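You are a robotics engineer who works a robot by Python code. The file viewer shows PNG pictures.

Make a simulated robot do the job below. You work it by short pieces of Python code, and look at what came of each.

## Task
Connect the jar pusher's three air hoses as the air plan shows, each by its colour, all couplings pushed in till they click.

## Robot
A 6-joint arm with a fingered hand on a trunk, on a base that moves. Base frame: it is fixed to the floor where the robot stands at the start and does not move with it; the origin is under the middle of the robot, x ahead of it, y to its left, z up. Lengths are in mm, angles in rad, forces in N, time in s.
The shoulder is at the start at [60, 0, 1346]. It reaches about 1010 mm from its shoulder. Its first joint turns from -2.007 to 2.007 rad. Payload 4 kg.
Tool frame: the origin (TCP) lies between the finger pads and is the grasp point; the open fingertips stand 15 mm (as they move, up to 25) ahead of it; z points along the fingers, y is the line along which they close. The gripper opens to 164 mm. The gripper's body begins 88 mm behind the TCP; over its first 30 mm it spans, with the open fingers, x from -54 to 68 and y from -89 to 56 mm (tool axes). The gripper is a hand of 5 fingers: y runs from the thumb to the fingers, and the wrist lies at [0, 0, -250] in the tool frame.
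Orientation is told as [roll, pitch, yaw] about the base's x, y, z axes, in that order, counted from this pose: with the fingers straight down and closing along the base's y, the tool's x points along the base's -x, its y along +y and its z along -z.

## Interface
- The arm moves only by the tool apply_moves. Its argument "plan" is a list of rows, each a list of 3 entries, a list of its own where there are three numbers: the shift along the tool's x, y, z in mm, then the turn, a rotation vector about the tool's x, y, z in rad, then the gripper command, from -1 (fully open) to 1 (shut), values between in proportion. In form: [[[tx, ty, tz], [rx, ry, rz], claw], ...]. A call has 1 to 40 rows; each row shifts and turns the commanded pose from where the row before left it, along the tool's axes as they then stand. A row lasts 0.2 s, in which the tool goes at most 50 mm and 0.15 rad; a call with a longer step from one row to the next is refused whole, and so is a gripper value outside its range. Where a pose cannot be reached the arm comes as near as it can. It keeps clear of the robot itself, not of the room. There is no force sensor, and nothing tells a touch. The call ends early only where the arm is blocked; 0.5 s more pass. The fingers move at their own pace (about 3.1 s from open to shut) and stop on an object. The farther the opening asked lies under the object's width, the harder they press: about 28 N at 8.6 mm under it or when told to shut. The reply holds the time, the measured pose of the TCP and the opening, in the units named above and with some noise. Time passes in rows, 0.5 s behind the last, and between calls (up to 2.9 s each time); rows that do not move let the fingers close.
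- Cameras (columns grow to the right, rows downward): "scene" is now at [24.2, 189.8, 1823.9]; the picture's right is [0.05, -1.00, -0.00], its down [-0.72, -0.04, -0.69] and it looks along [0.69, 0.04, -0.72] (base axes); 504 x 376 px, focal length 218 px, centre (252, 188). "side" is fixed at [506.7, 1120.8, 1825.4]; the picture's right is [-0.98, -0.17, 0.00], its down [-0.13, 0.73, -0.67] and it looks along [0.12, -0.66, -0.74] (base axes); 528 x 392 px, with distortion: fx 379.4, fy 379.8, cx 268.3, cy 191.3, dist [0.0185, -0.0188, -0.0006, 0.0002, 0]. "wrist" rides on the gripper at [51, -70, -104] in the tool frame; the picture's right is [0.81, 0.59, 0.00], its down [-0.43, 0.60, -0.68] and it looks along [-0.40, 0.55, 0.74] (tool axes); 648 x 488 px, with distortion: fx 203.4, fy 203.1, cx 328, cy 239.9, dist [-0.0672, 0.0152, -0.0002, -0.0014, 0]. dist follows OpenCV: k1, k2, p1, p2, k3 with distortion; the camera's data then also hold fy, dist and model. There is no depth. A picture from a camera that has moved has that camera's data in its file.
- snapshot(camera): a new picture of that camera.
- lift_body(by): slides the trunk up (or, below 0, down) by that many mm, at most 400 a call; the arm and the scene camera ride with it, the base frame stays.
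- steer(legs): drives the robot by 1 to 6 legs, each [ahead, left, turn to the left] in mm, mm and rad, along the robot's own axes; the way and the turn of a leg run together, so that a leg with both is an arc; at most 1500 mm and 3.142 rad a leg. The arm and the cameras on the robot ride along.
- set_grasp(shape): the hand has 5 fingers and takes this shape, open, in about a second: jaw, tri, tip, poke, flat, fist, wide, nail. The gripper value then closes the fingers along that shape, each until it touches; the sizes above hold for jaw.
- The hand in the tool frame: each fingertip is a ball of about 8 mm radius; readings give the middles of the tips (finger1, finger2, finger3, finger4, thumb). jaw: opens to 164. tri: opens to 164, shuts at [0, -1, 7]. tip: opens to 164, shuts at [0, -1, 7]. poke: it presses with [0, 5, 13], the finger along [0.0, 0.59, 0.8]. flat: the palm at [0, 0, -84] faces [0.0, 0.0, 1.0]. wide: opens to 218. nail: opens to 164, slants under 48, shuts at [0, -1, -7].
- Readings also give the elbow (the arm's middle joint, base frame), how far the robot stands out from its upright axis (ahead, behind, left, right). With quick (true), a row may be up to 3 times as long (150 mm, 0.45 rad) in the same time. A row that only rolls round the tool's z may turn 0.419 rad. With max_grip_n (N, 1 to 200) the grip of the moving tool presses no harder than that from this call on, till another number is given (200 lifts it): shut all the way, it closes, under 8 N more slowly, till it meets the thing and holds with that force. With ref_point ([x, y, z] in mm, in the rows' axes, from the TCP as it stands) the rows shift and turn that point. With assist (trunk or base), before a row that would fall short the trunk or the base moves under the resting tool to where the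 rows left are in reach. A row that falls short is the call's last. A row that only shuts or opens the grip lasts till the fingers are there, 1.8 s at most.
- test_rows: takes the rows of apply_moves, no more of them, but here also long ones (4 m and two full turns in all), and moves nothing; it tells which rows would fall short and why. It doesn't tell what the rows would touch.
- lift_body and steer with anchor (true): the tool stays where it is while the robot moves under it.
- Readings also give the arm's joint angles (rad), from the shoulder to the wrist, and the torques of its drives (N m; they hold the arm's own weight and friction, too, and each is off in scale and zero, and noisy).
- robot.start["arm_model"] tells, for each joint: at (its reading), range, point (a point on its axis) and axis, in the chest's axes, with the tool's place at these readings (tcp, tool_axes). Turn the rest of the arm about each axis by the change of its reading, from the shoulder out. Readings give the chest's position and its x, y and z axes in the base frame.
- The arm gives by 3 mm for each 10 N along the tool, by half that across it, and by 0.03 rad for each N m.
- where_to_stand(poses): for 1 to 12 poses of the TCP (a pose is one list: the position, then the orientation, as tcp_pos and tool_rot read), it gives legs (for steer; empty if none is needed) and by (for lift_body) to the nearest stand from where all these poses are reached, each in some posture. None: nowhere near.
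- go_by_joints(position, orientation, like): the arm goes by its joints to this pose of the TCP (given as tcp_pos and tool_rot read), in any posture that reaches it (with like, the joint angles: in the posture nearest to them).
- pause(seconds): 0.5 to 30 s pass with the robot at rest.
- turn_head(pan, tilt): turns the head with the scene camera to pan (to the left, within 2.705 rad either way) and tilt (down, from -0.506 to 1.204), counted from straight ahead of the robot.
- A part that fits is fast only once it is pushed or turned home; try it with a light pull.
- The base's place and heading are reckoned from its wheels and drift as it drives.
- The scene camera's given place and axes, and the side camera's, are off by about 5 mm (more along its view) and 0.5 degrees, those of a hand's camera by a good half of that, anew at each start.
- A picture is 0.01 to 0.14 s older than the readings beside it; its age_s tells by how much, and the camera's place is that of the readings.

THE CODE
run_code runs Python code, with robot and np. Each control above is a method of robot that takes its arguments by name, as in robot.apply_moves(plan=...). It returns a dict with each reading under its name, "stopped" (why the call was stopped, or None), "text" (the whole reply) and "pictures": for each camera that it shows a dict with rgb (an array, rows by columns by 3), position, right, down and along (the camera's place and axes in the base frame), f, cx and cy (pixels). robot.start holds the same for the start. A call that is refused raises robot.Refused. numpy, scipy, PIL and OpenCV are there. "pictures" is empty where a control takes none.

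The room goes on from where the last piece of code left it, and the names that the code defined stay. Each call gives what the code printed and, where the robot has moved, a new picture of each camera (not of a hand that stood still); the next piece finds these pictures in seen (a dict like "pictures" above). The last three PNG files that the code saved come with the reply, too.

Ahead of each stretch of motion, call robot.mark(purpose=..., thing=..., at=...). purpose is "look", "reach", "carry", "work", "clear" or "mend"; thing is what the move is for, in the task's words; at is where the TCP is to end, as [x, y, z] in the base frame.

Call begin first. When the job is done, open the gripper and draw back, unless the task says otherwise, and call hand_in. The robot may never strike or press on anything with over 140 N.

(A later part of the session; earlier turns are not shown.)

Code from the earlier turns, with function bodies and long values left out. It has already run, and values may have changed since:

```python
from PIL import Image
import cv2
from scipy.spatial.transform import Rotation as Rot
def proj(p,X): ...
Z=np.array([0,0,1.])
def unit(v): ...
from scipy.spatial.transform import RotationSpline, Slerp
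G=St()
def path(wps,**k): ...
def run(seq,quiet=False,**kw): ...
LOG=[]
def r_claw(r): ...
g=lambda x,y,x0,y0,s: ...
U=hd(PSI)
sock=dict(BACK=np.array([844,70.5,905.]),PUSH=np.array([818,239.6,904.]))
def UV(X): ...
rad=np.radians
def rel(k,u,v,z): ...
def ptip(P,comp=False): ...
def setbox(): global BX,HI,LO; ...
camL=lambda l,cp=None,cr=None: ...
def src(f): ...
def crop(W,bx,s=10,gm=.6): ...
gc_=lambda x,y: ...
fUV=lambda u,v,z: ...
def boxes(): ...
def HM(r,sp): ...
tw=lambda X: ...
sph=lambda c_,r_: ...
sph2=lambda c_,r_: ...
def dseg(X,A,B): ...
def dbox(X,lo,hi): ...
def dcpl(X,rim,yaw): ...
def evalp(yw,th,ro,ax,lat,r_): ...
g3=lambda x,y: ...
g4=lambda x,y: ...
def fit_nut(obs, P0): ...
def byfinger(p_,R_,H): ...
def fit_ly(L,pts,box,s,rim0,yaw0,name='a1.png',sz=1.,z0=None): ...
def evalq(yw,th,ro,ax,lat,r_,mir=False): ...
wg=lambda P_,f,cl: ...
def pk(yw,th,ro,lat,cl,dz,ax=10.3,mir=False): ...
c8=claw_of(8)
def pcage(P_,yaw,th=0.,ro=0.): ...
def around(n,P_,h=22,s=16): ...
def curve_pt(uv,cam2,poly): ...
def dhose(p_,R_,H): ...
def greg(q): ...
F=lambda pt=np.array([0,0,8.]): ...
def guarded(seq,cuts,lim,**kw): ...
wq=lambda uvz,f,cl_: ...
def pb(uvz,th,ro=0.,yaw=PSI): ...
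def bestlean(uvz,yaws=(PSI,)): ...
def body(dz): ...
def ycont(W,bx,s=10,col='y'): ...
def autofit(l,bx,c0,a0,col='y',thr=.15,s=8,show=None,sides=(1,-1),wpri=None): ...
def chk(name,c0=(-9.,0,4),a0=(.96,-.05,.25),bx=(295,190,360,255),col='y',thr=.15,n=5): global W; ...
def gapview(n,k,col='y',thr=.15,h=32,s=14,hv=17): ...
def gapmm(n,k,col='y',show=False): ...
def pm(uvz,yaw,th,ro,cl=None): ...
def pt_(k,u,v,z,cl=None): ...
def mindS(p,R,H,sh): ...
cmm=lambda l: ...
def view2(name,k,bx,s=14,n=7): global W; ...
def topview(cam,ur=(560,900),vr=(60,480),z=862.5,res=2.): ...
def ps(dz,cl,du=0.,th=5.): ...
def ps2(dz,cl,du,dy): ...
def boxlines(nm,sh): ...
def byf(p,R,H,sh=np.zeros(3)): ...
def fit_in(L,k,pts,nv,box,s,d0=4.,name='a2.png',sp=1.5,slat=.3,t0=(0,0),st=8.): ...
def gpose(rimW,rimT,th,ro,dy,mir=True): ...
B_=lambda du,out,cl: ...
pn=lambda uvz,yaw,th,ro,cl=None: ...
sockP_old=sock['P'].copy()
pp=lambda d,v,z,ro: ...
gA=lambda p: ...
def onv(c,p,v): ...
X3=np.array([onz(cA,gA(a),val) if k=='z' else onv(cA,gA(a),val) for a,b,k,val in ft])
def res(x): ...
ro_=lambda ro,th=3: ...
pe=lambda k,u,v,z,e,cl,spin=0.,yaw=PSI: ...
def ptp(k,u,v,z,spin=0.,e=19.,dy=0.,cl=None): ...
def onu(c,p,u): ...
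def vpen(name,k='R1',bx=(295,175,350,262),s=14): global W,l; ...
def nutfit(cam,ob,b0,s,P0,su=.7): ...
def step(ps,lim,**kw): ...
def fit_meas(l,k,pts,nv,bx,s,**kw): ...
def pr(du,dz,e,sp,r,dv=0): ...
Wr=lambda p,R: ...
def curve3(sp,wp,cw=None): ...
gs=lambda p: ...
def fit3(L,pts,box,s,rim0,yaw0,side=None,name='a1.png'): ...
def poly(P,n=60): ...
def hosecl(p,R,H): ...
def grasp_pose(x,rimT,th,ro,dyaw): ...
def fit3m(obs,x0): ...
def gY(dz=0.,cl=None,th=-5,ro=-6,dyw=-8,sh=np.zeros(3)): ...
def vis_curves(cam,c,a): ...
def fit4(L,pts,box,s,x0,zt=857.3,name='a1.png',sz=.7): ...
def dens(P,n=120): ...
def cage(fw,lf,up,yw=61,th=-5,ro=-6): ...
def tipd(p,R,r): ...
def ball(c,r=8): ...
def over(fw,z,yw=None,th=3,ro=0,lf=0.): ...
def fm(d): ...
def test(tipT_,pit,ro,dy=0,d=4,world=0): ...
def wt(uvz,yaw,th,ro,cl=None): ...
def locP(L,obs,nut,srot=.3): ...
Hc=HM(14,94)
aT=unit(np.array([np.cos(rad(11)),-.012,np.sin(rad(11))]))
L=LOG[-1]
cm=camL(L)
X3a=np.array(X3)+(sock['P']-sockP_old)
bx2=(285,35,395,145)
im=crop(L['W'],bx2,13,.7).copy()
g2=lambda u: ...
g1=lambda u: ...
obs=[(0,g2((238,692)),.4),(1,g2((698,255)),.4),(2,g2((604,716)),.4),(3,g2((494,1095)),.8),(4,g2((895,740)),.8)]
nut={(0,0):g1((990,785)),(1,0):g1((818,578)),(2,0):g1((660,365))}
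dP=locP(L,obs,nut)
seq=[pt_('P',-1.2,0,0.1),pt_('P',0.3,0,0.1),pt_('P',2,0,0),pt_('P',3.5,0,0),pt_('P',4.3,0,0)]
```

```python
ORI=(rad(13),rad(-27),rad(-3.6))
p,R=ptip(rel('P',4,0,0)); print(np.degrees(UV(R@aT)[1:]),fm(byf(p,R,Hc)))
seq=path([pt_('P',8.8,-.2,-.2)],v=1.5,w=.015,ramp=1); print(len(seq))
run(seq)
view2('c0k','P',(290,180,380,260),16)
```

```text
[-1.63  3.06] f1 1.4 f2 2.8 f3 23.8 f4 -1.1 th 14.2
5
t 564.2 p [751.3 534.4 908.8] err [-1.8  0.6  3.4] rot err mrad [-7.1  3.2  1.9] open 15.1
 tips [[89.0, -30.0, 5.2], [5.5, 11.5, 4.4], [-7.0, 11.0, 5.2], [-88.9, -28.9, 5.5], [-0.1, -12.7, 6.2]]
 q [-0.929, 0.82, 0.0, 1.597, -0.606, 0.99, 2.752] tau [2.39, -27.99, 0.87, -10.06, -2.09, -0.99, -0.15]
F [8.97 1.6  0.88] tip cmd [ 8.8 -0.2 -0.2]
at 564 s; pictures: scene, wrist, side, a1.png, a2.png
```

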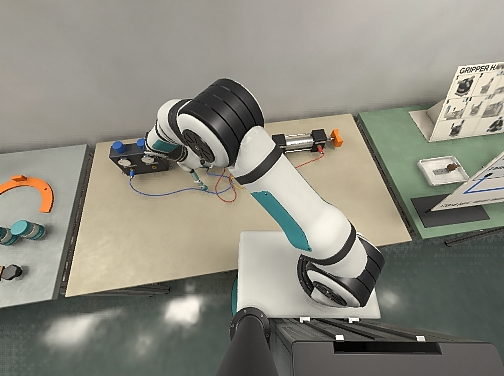

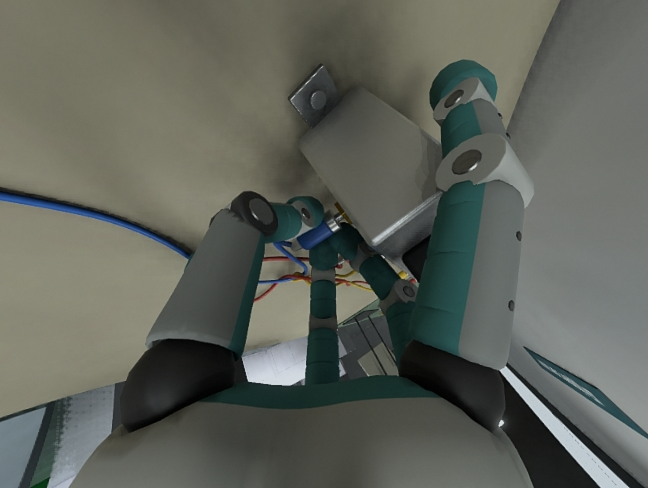

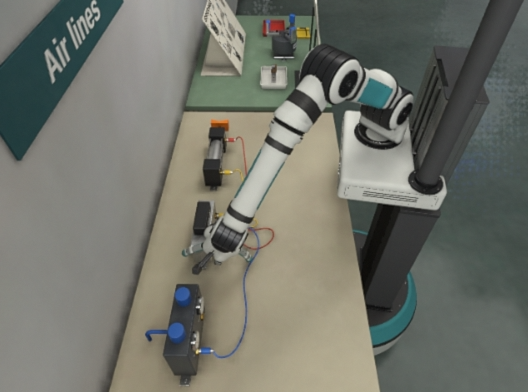

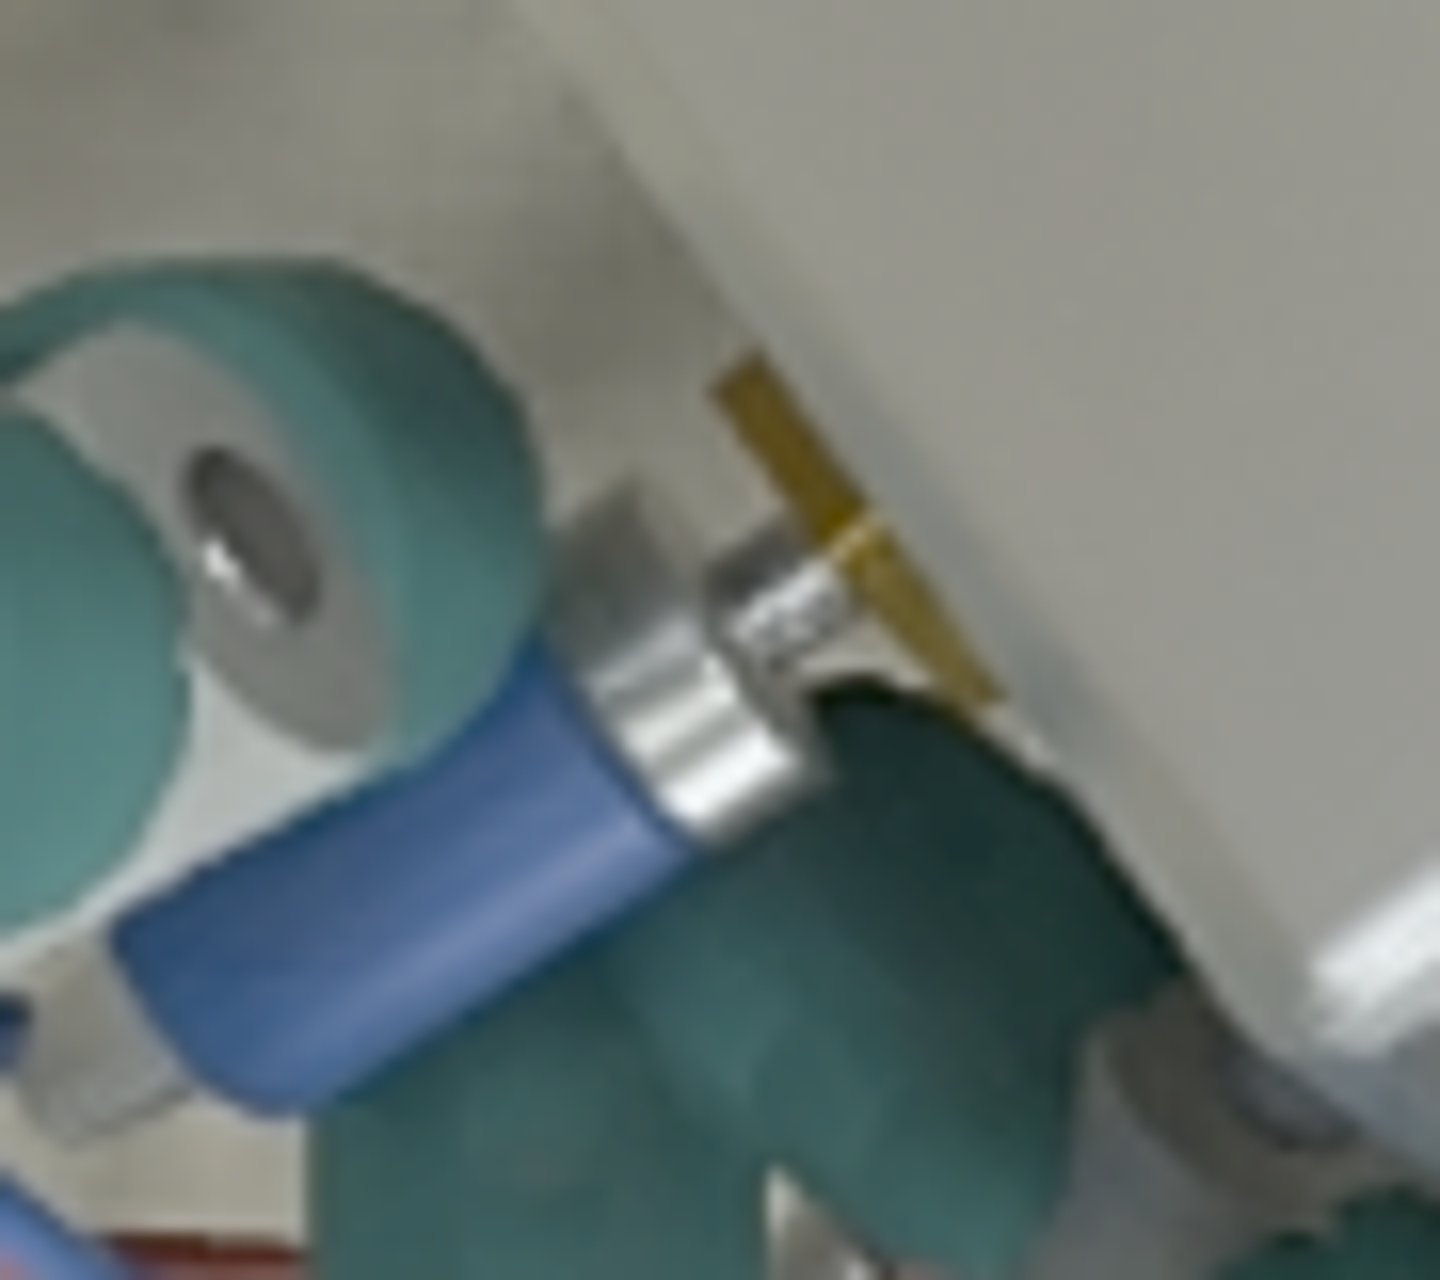

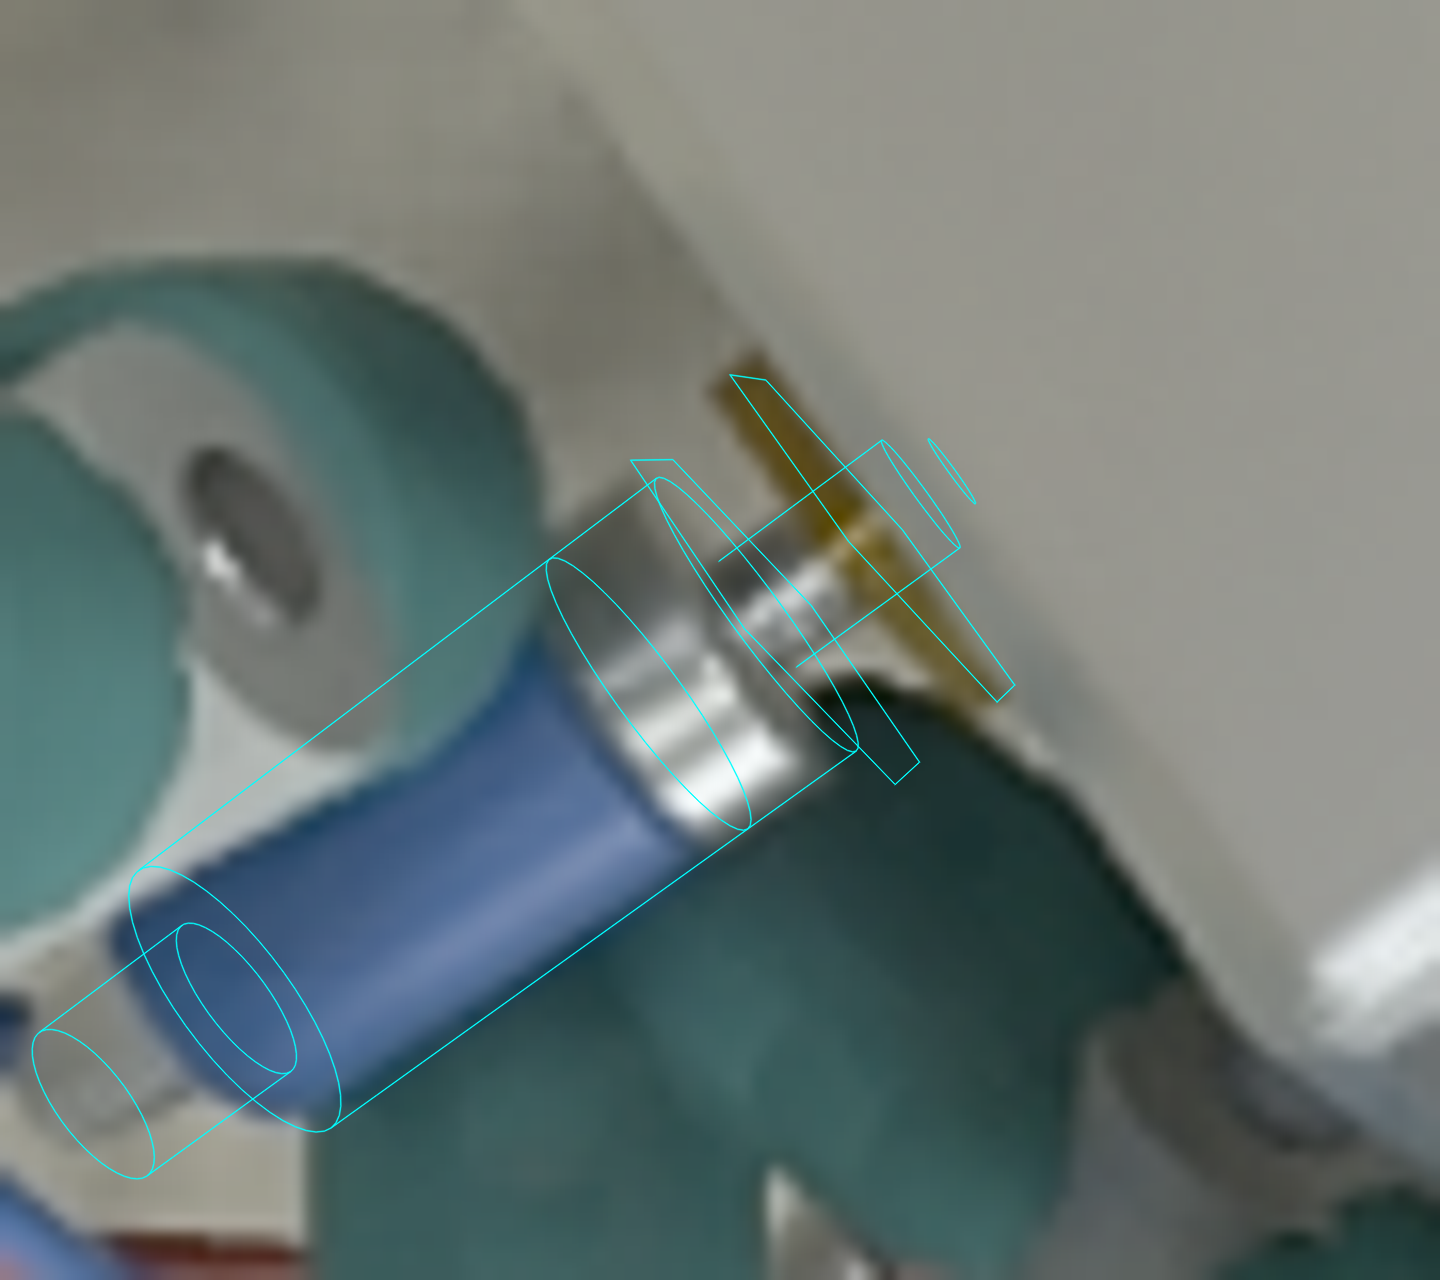

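```python
names=[l['name'] for l in LOG]; print(names[-130:])
for l in LOG[-130:-30]:
    if 'pc' not in l: continue
    R=l['Rc']; uv=UV(l['pc'])
    if uv[0]>780 and l['name'][0]=='y':
        print(l['name'],np.round(uv,1),'z',np.round(UV(R[:,2]),2),'err',np.round(UV(l['p']-l['pc']),1),l['tips'][[1,2,4]].tolist())
```

```text
y4h', 'y4i', 'y4j', 'y4k', 'y4l', 'y4m', 'y4n', 'y4o', 'y4p', 'y4q', 'y4r', 'y4s', 'y4t', 'y4u', 'y4v', 'y4w', 'y4x', 'y4y', 'b1a', 'b1b', 'b1c', 'b1d', 'b1e', 'b1f', 'b1g', 'b1h', 'b1i', 'b1j', 'b1k', 'b1l', 'b1m', 'b1n', 'b1o', 'b1p', 'b1q', 'b1r', 'b1s', 'b1t', 'b1u', 'b1v', 'b1w', 'b1x', 'b1y', 'b2a', 'b2b', 'b2c', 'b2d', 'b2e', 'b2f', 'b2g', 'b2h', 'b2i', 'b2j', 'b2k', 'c0a', 'c0b', 'c0c', 'c0d', 'c0e', 'c0f', 'c0g', 'c0h', 'c0i', 'c0j', 'c0k']
y1a [ 943.  -206.9  965.3] z [-0.  0. -1.] err [-0.3 -1.6  2.9] [[13.2, 18.3, 7.3], [-13.6, 18.3, 6.3], [-0.7, -21.8, 7.0]]
y1b [ 941.9 -201.3  893.3] z [ 0.01  0.04 -1.  ] err [ 1.7 -0.2  3.6] [[13.2, 18.3, 7.3], [-13.6, 18.3, 6.3], [-0.7, -21.8, 7.0]]
y1c [ 941.5 -202.2  874.1] z [ 0.01  0.03 -1.  ] err [ 0.1 -0.1  3. ] [[13.2, 18.3, 7.3], [-13.6, 18.3, 6.3], [-0.7, -21.8, 7.0]]
y1d [ 942.5 -202.   872.1] z [ 0.02  0.03 -1.  ] err [ 1.2 -1.   3.2] [[13.0, 18.2, 6.2], [-13.6, 18.3, 6.3], [-0.7, -21.8, 7.0]]
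y1e [ 944.2 -201.4  872.1] z [ 0.  0. -1.] err [-0.4  0.4  2.7] [[8.4, 12.2, 4.1], [-5.4, 11.7, 4.9], [0.0, -11.9, 4.6]]
y1f [ 944.2 -201.4  980.1] z [ 0.  0. -1.] err [ 2.4 -0.8  3. ] [[8.0, 12.3, 5.9], [-6.6, 11.3, 5.4], [0.0, -14.1, 5.7]]
y1h [803.2 117.3 911.3] z [ 0.07 -0.41 -0.91] err [1.3 0.8 1. ] [[8.0, 12.3, 5.9], [-5.5, 12.2, 5.9], [0.0, -13.1, 4.9]]
y1i [814.6 105.3 909. ] z [ 0.07 -0.41 -0.91] err [-0.5 -0.9  1.8] [[8.0, 12.3, 5.9], [-7.2, 11.9, 6.6], [0.4, -14.0, 5.6]]
y1j [820.4 105.3 907.7] z [ 0.07 -0.42 -0.9 ] err [ 0.2 -0.8  2.4] [[6.6, 12.6, 5.2], [-8.4, 11.2, 6.3], [-1.1, -12.7, 5.0]]
y1k [798.2 112.4 889.7] z [ 0.09  0.02 -1.  ] err [ 0.7 -0.3  1.7] [[12.8, 17.8, 6.7], [-12.8, 18.6, 6.9], [0.1, -23.5, 7.5]]
y1l [800.7 112.  872.8] z [ 0.09  0.02 -1.  ] err [ 1.4 -1.4  3.6] [[12.8, 17.8, 6.7], [-12.7, 18.2, 6.1], [0.1, -23.5, 7.5]]
y1m [802.3 109.2 871.7] z [ 0.08  0.02 -1.  ] err [ 0.8 -0.2  3.2] [[6.5, 11.5, 4.2], [-8.3, 12.4, 3.6], [-0.2, -13.5, 3.8]]
y1n [811.3 117.1 911.2] z [ 0.11 -0.54 -0.83] err [-0.8 -1.3  1.7] [[7.0, 11.5, 5.4], [-8.0, 13.2, 4.5], [0.1, -13.7, 4.7]]
y1o [813.9 108.5 911. ] z [ 0.19 -0.53 -0.82] err [0.1 0.5 1.7] [[7.0, 11.5, 5.4], [-8.3, 12.0, 5.8], [0.1, -13.7, 4.7]]
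y1p [819.4 107.5 910.4] z [ 0.19 -0.53 -0.82] err [-2.1  1.5  1. ] [[5.6, 9.7, 5.5], [-9.6, 12.2, 5.1], [0.1, -13.7, 4.7]]
y1q [823.  107.5 910.4] z [ 0.19 -0.53 -0.82] err [-2.9 -1.4  2. ] [[7.3, 9.7, 4.3], [-8.2, 11.6, 4.3], [0.1, -13.7, 4.7]]
y1r [827.4 107.7 909.9] z [ 0.22 -0.53 -0.82] err [-5.7 -0.8  0.9] [[4.6, 10.4, 3.3], [-7.8, 10.7, 5.0], [0.7, -13.1, 3.3]]
y1s [834.4 108.  909.9] z [ 0.22 -0.53 -0.82] err [-7.9 -0.6  2. ] [[5.2, 10.3, 2.9], [-7.8, 10.7, 5.0], [0.7, -13.1, 3.3]]
y1t [819.4 108.  909.9] z [ 0.22 -0.53 -0.82] err [ 5.1 -0.5  3. ] [[6.7, 9.1, 3.7], [-5.8, 11.5, 4.3], [0.7, -13.1, 3.3]]
y2a [800.8 104.8 892.3] z [ 0.11 -0.29 -0.95] err [3.3 0.7 4. ] [[12.5, 16.9, 7.1], [-6.3, 15.0, 5.0], [-0.2, -21.0, 6.7]]
y2b [812.6 114.4 930.1] z [ 0.15 -0.4  -0.91] err [ 1.1 -0.1  0.8] [[12.5, 16.9, 7.1], [-16.3, 19.7, 8.1], [-0.2, -21.0, 6.7]]
y2c [822.1 107.9 909.3] z [ 0.22 -0.5  -0.84] err [-0.4  1.1  2.5] [[6.7, 11.3, 6.0], [-8.1, 12.0, 6.1], [-0.1, -12.2, 5.9]]
y2d [814.3 125.  937.8] z [ 0.22 -0.5  -0.84] err [0.3 1.1 2. ] [[12.0, 17.4, 6.4], [-11.8, 16.3, 5.9], [0.2, -21.9, 6.4]]
y2e [810.9  55.9 980.8] z [ 0.18 -0.16 -0.97] err [2.5 0.3 4.4] [[12.0, 17.4, 6.4], [-11.8, 16.3, 5.9], [0.2, -21.9, 6.4]]
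y2f [816.5  54.5 910.5] z [ 0.36 -0.07 -0.93] err [-0.2 -0.8  3.2] [[10.6, 15.9, 6.8], [-12.2, 16.4, 6.1], [-0.1, -19.4, 6.0]]
y2g [833.2  36.5 992.8] z [ 0.26 -0.06 -0.96] err [-1.   2.   0.9] [[5.1, 3.3, 10.4], [-8.3, 5.2, 8.6], [0.0, -6.0, 7.2]]
y2h [820.4  46.5 955.8] z [ 0.27 -0.08 -0.96] err [ 1.  -0.8  2.2] [[5.1, 3.3, 10.4], [-7.0, 3.5, 7.0], [0.5, -5.1, 6.7]]
y2i [863.8   2.7 962.2] z [ 0.19  0.07 -0.98] err [ 0.2 -0.3  3.5] [[7.2, 8.7, 7.8], [-6.8, 7.4, 6.4], [-0.1, -10.4, 7.1]]
y2j [ 956.1 -121.5  955.5] z [ 0.32  0.25 -0.91] err [ 0.1 -1.2  2.3] [[5.5, 8.3, 6.4], [-6.4, 7.7, 6.4], [-0.7, -9.4, 5.4]]
y2k [812.6 123.  934.4] z [ 0.22 -0.5  -0.84] err [-0.3  0.   2.1] [[12.7, 17.1, 7.6], [-12.6, 17.7, 6.1], [-0.2, -20.4, 5.9]]
y2l [822.6 111.4 910.2] z [ 0.22 -0.5  -0.84] err [ 0.3 -0.   3.1] [[6.0, 10.8, 6.1], [-7.2, 11.9, 6.0], [0.8, -11.6, 5.9]]
y2m [823.  109.1 906.2] z [ 0.22 -0.5  -0.84] err [ 2.8 -1.2  2.2] [[6.9, 12.7, 5.8], [-7.0, 11.3, 5.7], [-0.2, -12.9, 5.0]]
y2n [812.5 109.1 906.2] z [ 0.22 -0.5  -0.84] err [0.6 0.8 2.1] [[5.0, 11.1, 6.3], [-7.6, 10.3, 5.0], [-0.2, -12.9, 5.0]]
y2o [ 954.   -40.  1488.5] z [ 0.67  0.   -0.74] err [2.  1.5 3. ] [[5.0, 11.1, 6.3], [-7.6, 10.3, 5.0], [-0.2, -12.9, 5.0]]
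y3a [ 954.   -40.  1488.5] z [ 0.67  0.   -0.74] err [2.  1.5 3. ] [[5.0, 11.1, 6.3], [-7.6, 10.3, 5.0], [-0.2, -12.9, 5.0]]
y3b [812.5 109.1 906.2] z [ 0.22 -0.5  -0.84] err [0.1 1.2 4.6] [[5.0, 11.1, 6.3], [-5.6, 10.8, 5.4], [-0.2, -12.9, 5.0]]
y3c [820.  109.1 906.8] z [ 0.22 -0.5  -0.84] err [-1.1  2.   3.3] [[5.1, 10.7, 5.7], [-6.8, 10.0, 5.8], [-0.2, -12.9, 5.0]]
y3d4 [827.  109.1 906.8] z [ 0.22 -0.5  -0.84] err [-4.5  1.5  3.5] [[3.7, 11.5, 4.4], [-8.8, 9.7, 5.4], [0.0, -12.7, 6.3]]
y3d11 [834.  109.1 906.8] z [ 0.22 -0.5  -0.84] err [-7.8  0.8  3. ] [[2.8, 11.3, 5.1], [-9.9, 8.9, 6.0], [0.0, -12.7, 6.3]]
y3e [834.  109.1 906.8] z [ 0.22 -0.5  -0.84] err [-7.8  0.8  3. ] [[2.8, 11.3, 5.1], [-9.9, 8.9, 6.0], [0.0, -12.7, 6.3]]
y3f [825.  107.3 908.4] z [ 0.22 -0.53 -0.82] err [-0.6  2.8  2.2] [[3.5, 10.4, 4.4], [-9.3, 9.8, 6.2], [0.0, -12.7, 6.3]]
y3g [818.8 107.3 908.4] z [ 0.22 -0.53 -0.82] err [2.4 1.4 4. ] [[4.8, 13.5, 5.1], [-10.6, 12.6, 4.3], [-0.5, -17.6, 6.1]]
y3h [818.  107.3 908.4] z [ 0.22 -0.53 -0.82] err [-0.2  1.3  4.6] [[6.5, 10.9, 6.1], [-8.6, 10.1, 5.3], [-0.1, -13.9, 6.5]]
y3i [824.5 107.3 908.4] z [ 0.22 -0.53 -0.82] err [-4.3  1.4  3.4] [[4.2, 9.7, 4.7], [-7.8, 10.5, 5.2], [0.4, -13.2, 5.0]]
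y3j [830.5 106.9 908.2] z [ 0.22 -0.53 -0.82] err [-4.3  1.8  2.6] [[4.2, 9.7, 4.7], [-9.1, 9.7, 5.3], [0.4, -13.2, 5.0]]
y3k [833.5 107.5 908.2] z [ 0.22 -0.53 -0.82] err [-8.   0.5  2.3] [[3.1, 10.0, 4.9], [-8.4, 10.0, 6.3], [0.4, -13.2, 5.0]]
y3l [819.5 108.3 908.2] z [ 0.22 -0.53 -0.82] err [3.2 1.3 3.9] [[4.6, 10.7, 4.7], [-6.7, 10.8, 5.2], [0.4, -13.2, 5.0]]
y3m [812.6 131.1 944.5] z [ 0.22 -0.53 -0.82] err [0.5 0.7 3.6] [[12.7, 19.0, 5.9], [-13.5, 18.4, 5.4], [0.0, -23.3, 6.1]]
y4f [803.4 287.3 910.2] z [ 0.17  0.54 -0.83] err [2.4 2.  2.5] [[9.1, 11.5, 3.7], [-7.3, 11.5, 5.1], [0.0, -12.6, 4.0]]
y4g [816.4 290.5 911.7] z [ 0.17  0.54 -0.83] err [1.9 2.  2.2] [[9.8, 10.6, 3.9], [-7.3, 11.5, 5.1], [-0.4, -11.6, 4.1]]
y4o [805.7 293.8 907.7] z [ 0.16  0.4  -0.9 ] err [1.6 1.6 2.3] [[6.5, 11.1, 2.1], [-8.3, 10.6, 4.2], [-0.3, -13.6, 3.3]]
y4p [817.6 296.1 907.6] z [ 0.16  0.4  -0.9 ] err [-1.3  0.9  2.1] [[8.8, 9.6, 2.5], [-7.4, 11.8, 3.9], [0.1, -12.8, 3.9]]
y4q [819.6 295.1 909.1] z [ 0.16  0.4  -0.9 ] err [0.1 1.7 1.9] [[8.8, 9.6, 2.5], [-7.6, 9.9, 4.2], [0.1, -12.8, 3.9]]
y4r [815.7 295.8 907.6] z [ 0.16  0.4  -0.9 ] err [1.6 1.4 3.8] [[8.5, 11.8, 4.3], [-7.8, 11.7, 5.4], [0.1, -16.0, 4.4]]
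y4s [818.3 295.5 903.2] z [ 0.22  0.46 -0.86] err [-0.1  1.1  3.1] [[8.7, 13.2, 3.6], [-9.5, 12.4, 4.0], [-0.2, -14.4, 3.0]]
y4t [819.8 291.8 906.3] z [ 0.22  0.46 -0.86] err [0.4 1.4 2.5] [[7.6, 9.5, 4.3], [-7.2, 12.4, 5.5], [0.5, -12.7, 4.3]]
y4u [825.  294.3 904.3] z [ 0.22  0.46 -0.86] err [-3.4  0.9  3.1] [[7.0, 10.1, 3.6], [-5.9, 10.6, 3.8], [0.5, -12.7, 4.3]]
y4v [833.5 295.2 903.5] z [ 0.22  0.46 -0.86] err [-7.1  1.5  4. ] [[8.0, 8.5, 4.1], [-4.1, 11.2, 2.3], [0.5, -12.7, 4.3]]
y4w [835.5 294.8 903.8] z [ 0.22  0.46 -0.86] err [-8.7  0.9  3.3] [[9.3, 8.7, 3.8], [-2.7, 10.4, 2.9], [0.5, -12.7, 4.3]]
y4x [821.1 294.8 903.8] z [ 0.22  0.46 -0.86] err [4.3 0.9 2.4] [[6.8, 10.6, 4.4], [-5.2, 10.5, 4.4], [0.5, -12.7, 4.3]]
y4y [805.5 273.7 943.4] z [ 0.22  0.46 -0.86] err [-0.1  0.9  3.4] [[14.1, 19.7, 6.4], [-14.3, 19.3, 5.7], [0.2, -24.6, 7.5]]
at 564 s; pictures: none, as the robot has not moved
```

```python
c21=r_claw(21)
rimW=rel('P',4-36.7,-.2,-1.2)
pg,Rg_=gpose(rimW,(-7.3,-1.2,3.3),13,-27.5,-.5,False); print(UV(pg),UV(G.pc),UV(pt_('P',4.8,-.2,-.2)[0]))
seq=[pt_('P',6.6,-.2,-.2),pt_('P',4.8,-.2,-.2),pt_('P',4.3,-.2,-.2,c21),pt_('P',3,-.2,-.2,c21)]
pa,Ra=seq[-1][:2]; sl=Slerp([0,1],Rot.from_matrix([Ra,Rg_]))
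seq+=[(pa+(pg-pa)*t,sl(t).as_matrix(),c21) for t in(.35,.75,1.)]
robot.mark(purpose="work",thing="blue coupling at valve port P: shift the grip back to push it home",at=[float(x) for x in pg])
run(seq)
view2('c0l','P',(290,180,380,260),16)
```

```text
[816.09 407.29 905.4 ] [828.13 407.87 905.38] [824.13 407.87 905.38]
t 566.9 p [742.7 532.3 909.2] err [1.4 0.9 3.8] rot err mrad [ 1.5 -1.7  0.5] open 24.6
 tips [[111.8, -36.4, -9.6], [12.3, 16.4, 6.4], [-12.1, 16.6, 6.4], [-111.0, -35.4, -9.9], [0.0, -21.4, 6.9]]
 q [-0.941, 0.803, 0.0, 1.63, -0.613, 0.979, 2.721] tau [0.51, -25.07, 1.41, -6.01, -0.43, 0.23, -0.2]
F [0.11 0.15 0.  ] tip cmd [-3.29  0.22 -0.71]
at 567 s; pictures: scene, wrist, side, a1.png, a2.png
```

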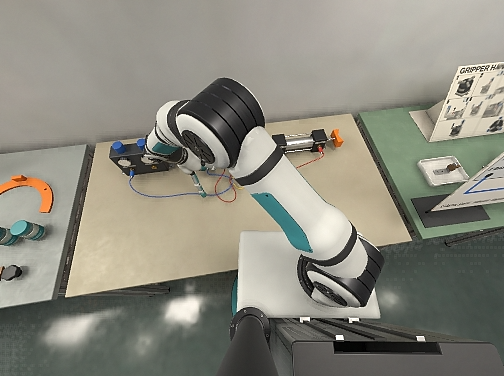

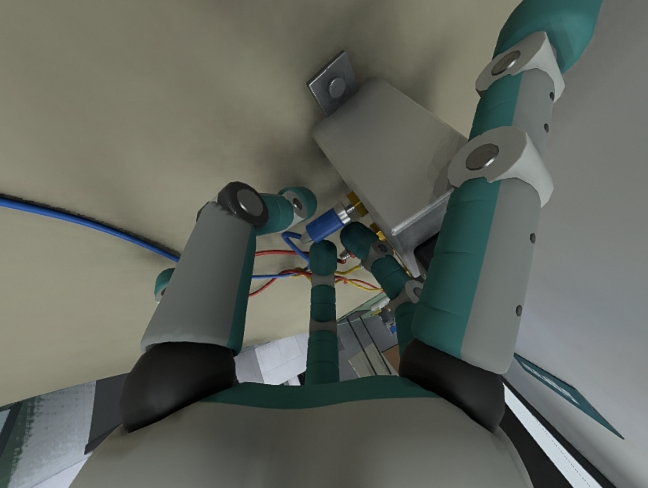

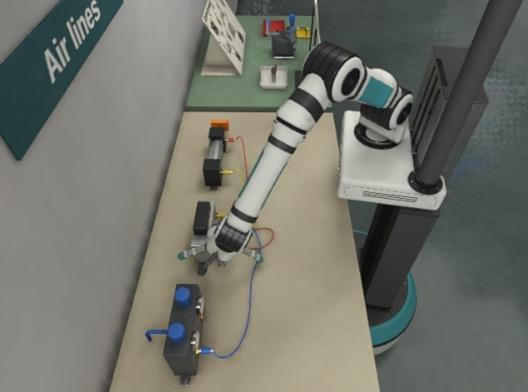

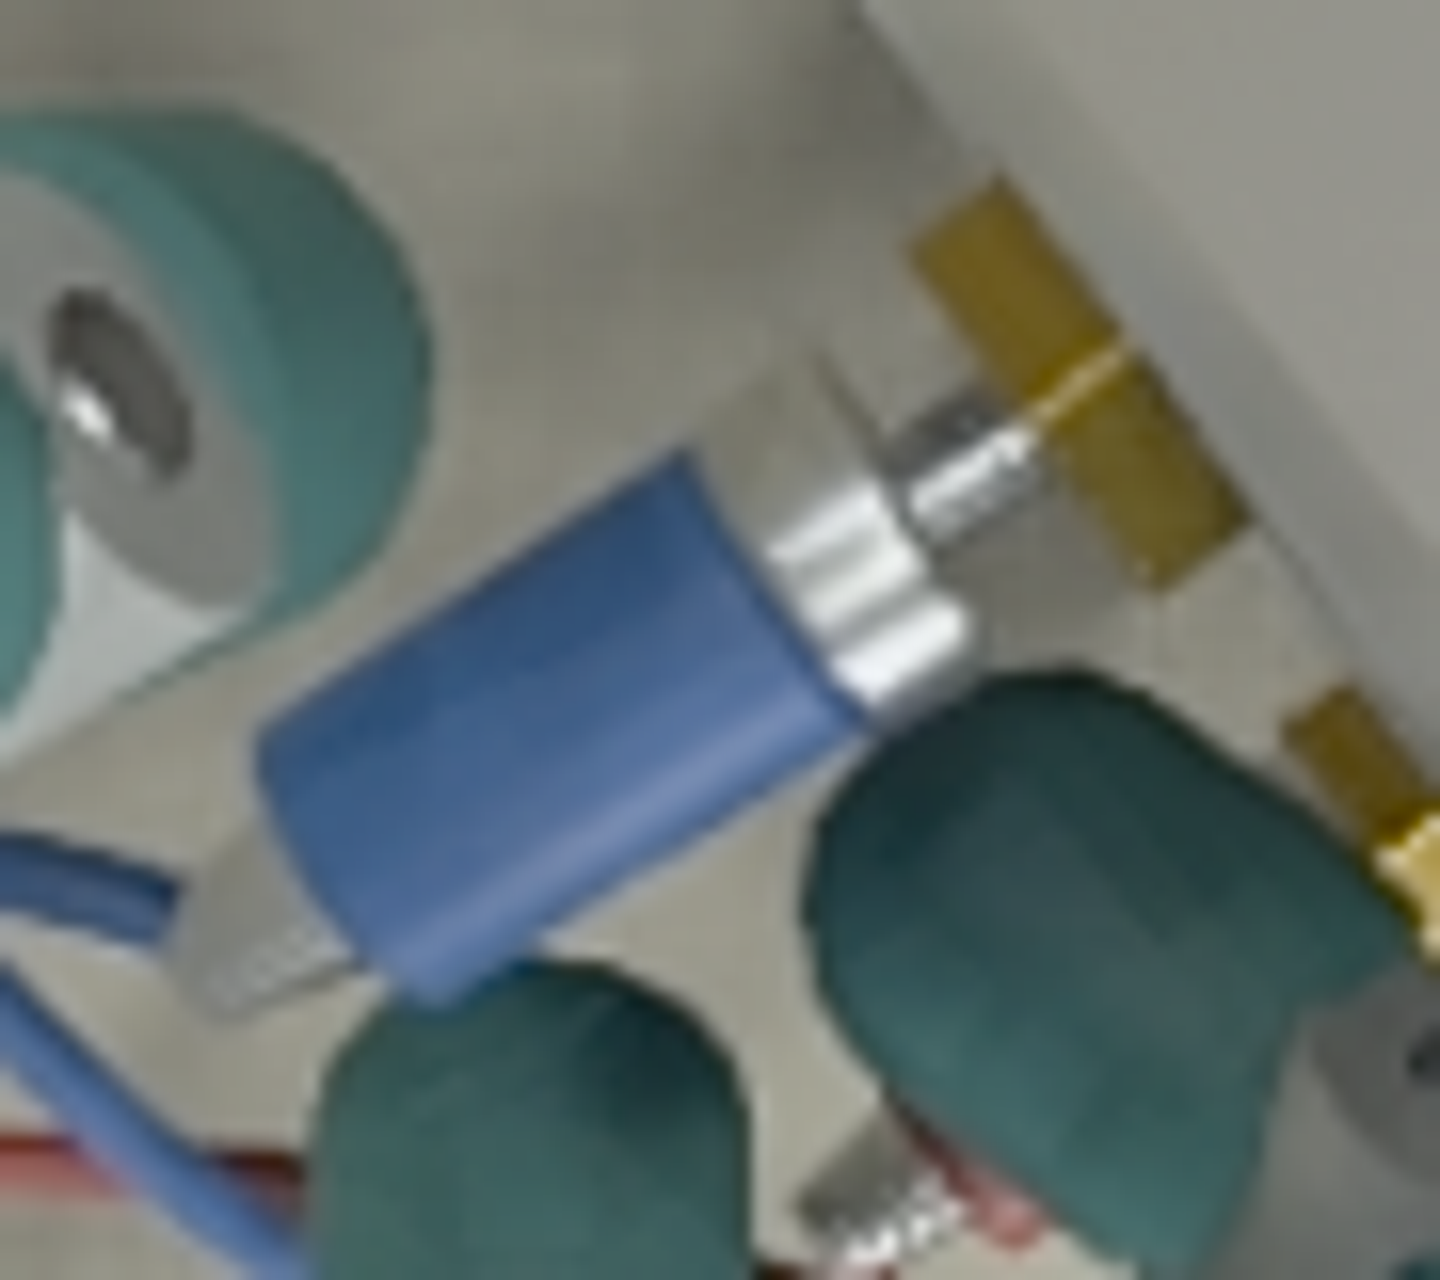

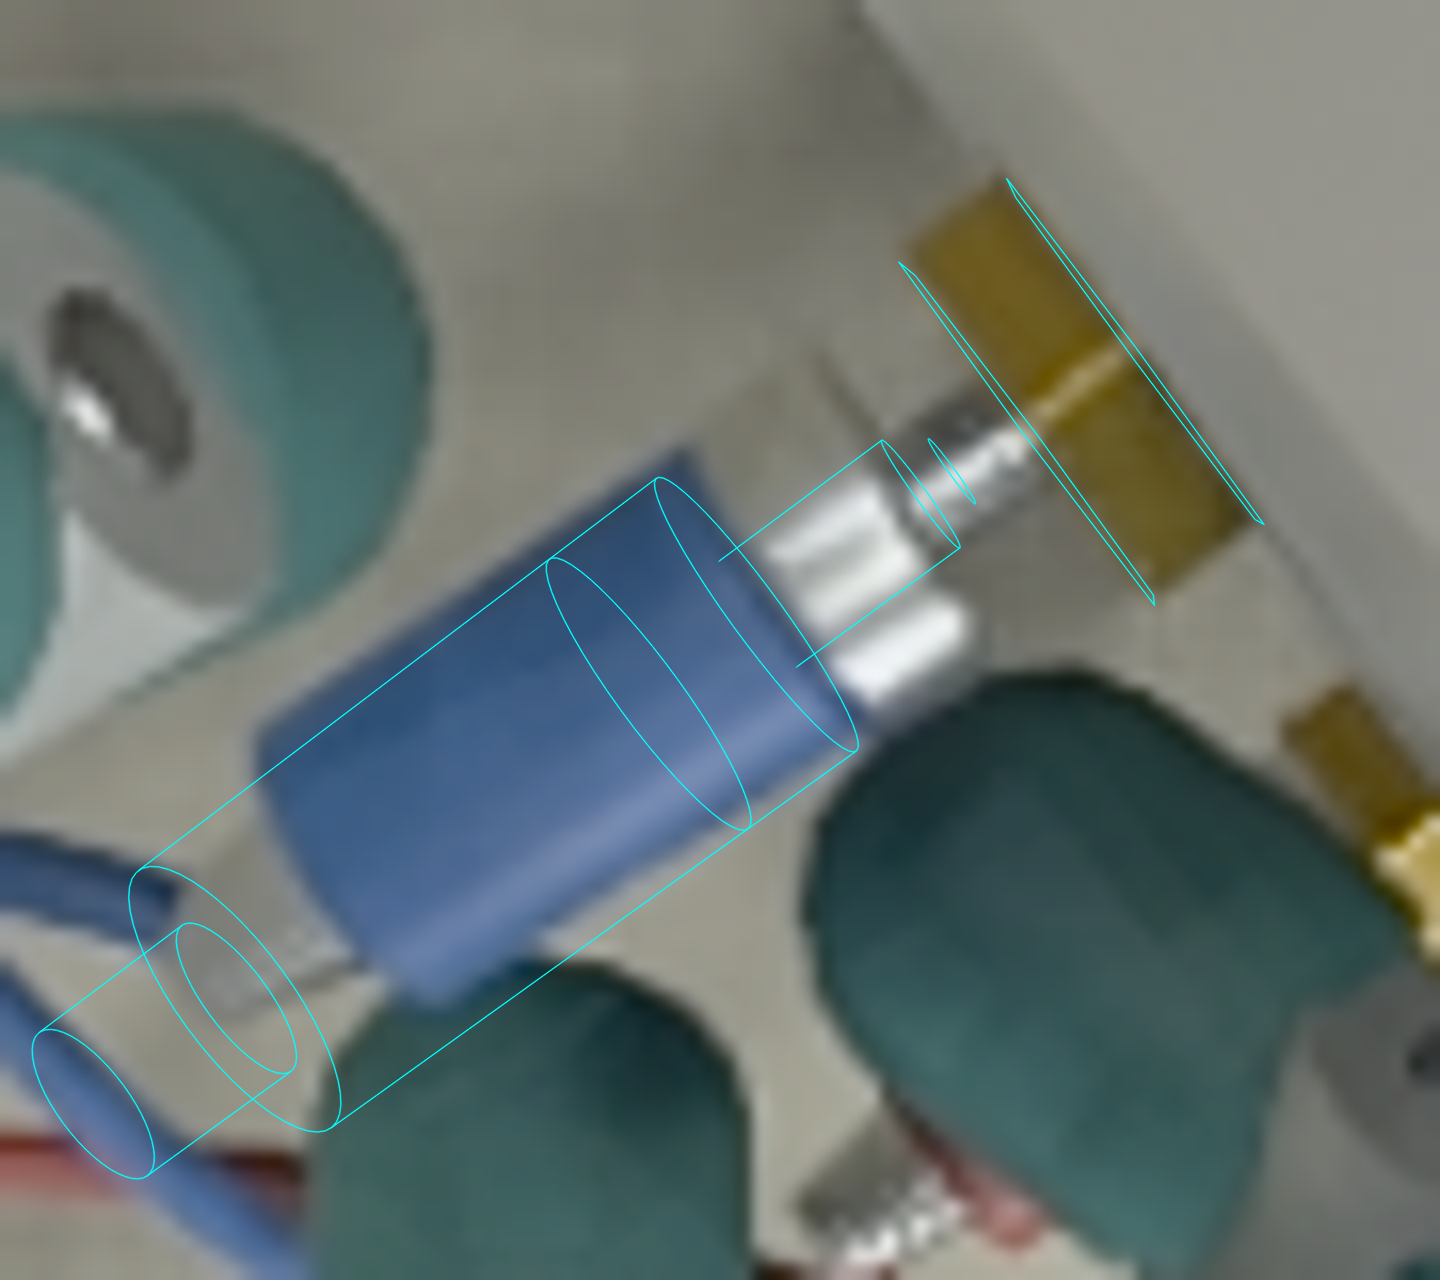

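```python
L=LOG[-1]; bx=(290,180,380,260)
pts={'s':[(680,445),(470,592),(258,738),(868,735),(700,845),(560,930)],'rim':[(258,790),(300,885),(385,985)],'front':[(705,480),(765,590),(850,705)],'collar':[(828,375),(885,475),(965,612)],'n':[(970,385),(895,440),(1040,488),(965,545)]}
nv={(0,0):(1158,597),(1,0):(1035,420),(2,0):(908,250)}
cW,aW,Pn=fit_in(L,'P',pts,nv,bx,16,4.,sp=.7,st=3.)
print(UV(cW),UV(Pn))
```

```text
c0l depth 3.4 dir [-1.45  3.47] shift [ 0.47 -0.24 -0.32] rim tool [-7.56 -2.55  4.05] a tool [0.98 0.04 0.18] cost 4.7
[809.66 407.01 899.19] [842.9  406.14 901.4 ]
at 567 s; pictures: a2.png
```

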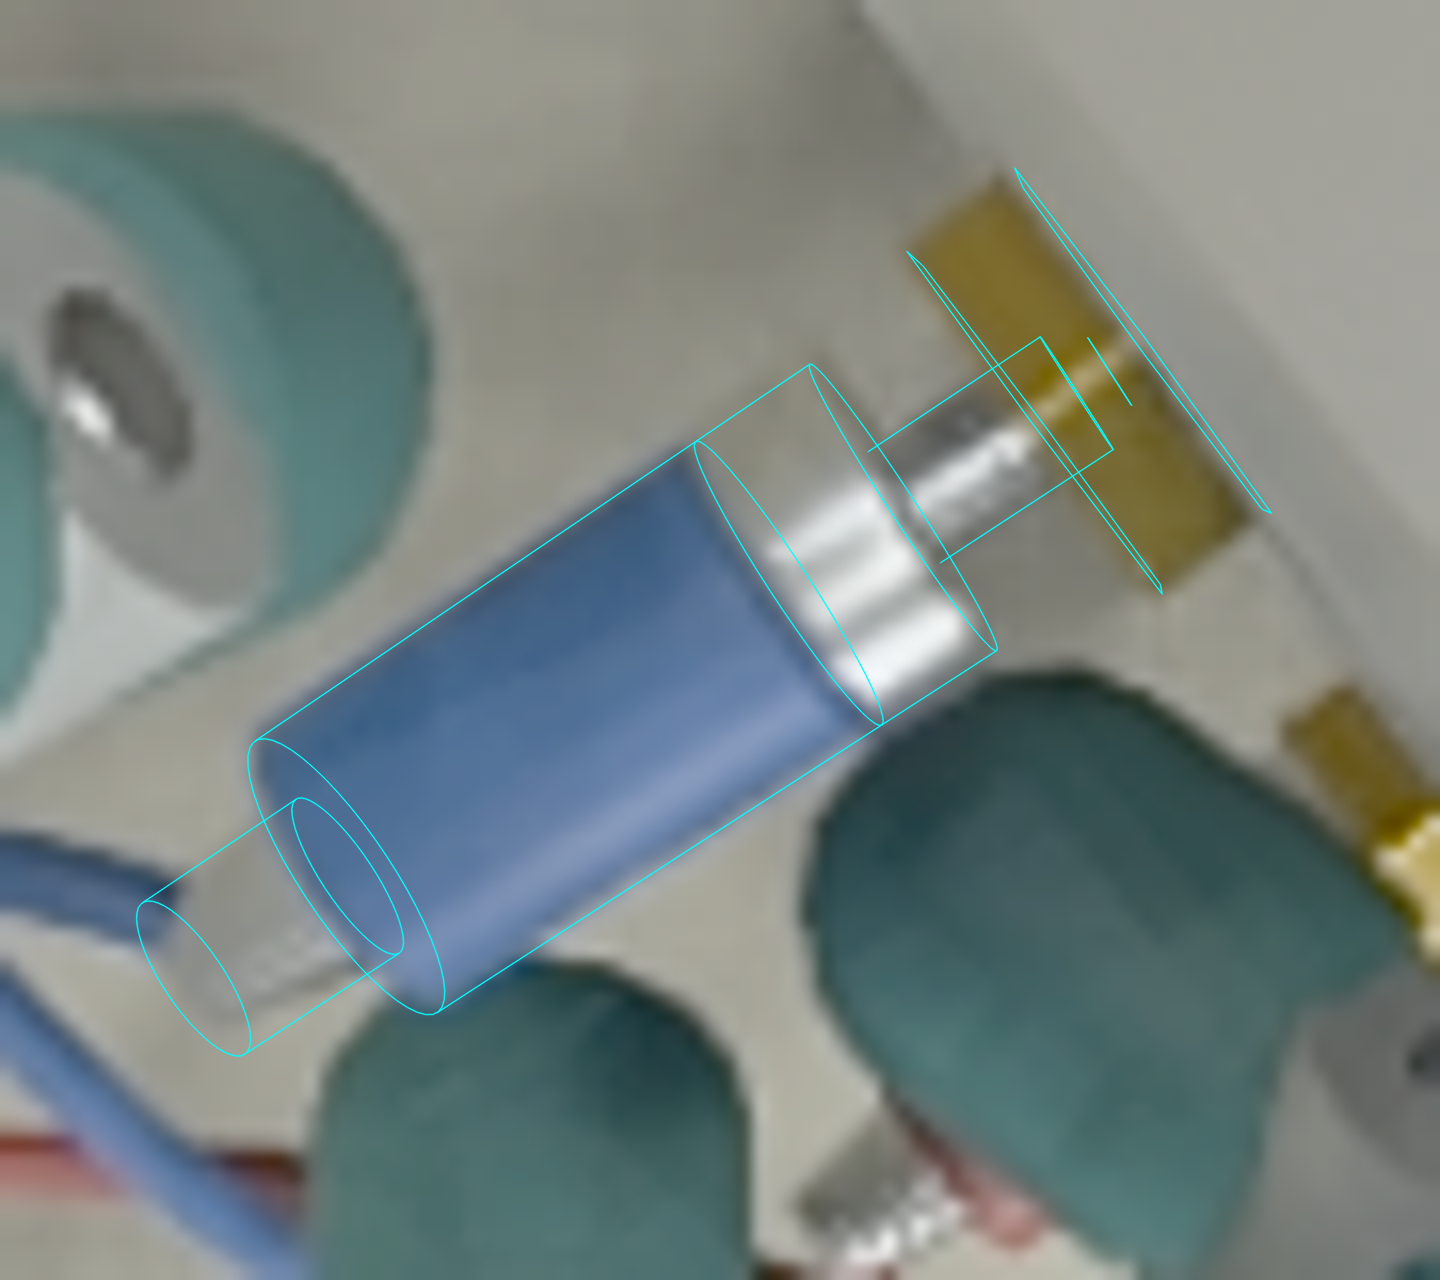

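```python
p1=G.pc+G.Rc@np.array([0,-.6,.5]); R1_=G.Rc.copy()
seq=[(p1,R1_,c8),(p1,R1_,c8),(p1+.5*U,R1_,c8),(p1+2*U+.4*Z,R1_,c8),(p1+3.5*U+.8*Z,R1_,c8)]
robot.mark(purpose="work",thing="press the blue coupling home in valve port P",at=[float(x) for x in p1+7*U])
run(seq,max_grip_n=24)
view2('c0m','P',(290,180,380,260),16)
```

```text
t 569.0 p [744.5 532.9 908.4] err [-0.3  0.7  2.9] rot err mrad [-2.8  3.4 -0.1] open 12.3
 tips [[97.2, -31.2, 2.2], [6.4, 12.0, 5.7], [-7.4, 10.7, 6.2], [-92.1, -30.5, 4.4], [0.1, -12.3, 6.1]]
 q [-0.939, 0.812, 0.0, 1.616, -0.607, 0.986, 2.714] tau [2.52, -26.75, 1.09, -8.74, -1.79, -0.4, -0.19]
F [6.95 0.02 0.65] tip cmd [ 0.33  0.53 -0.62]
at 569 s; pictures: scene, wrist, side, a1.png, a2.png
```

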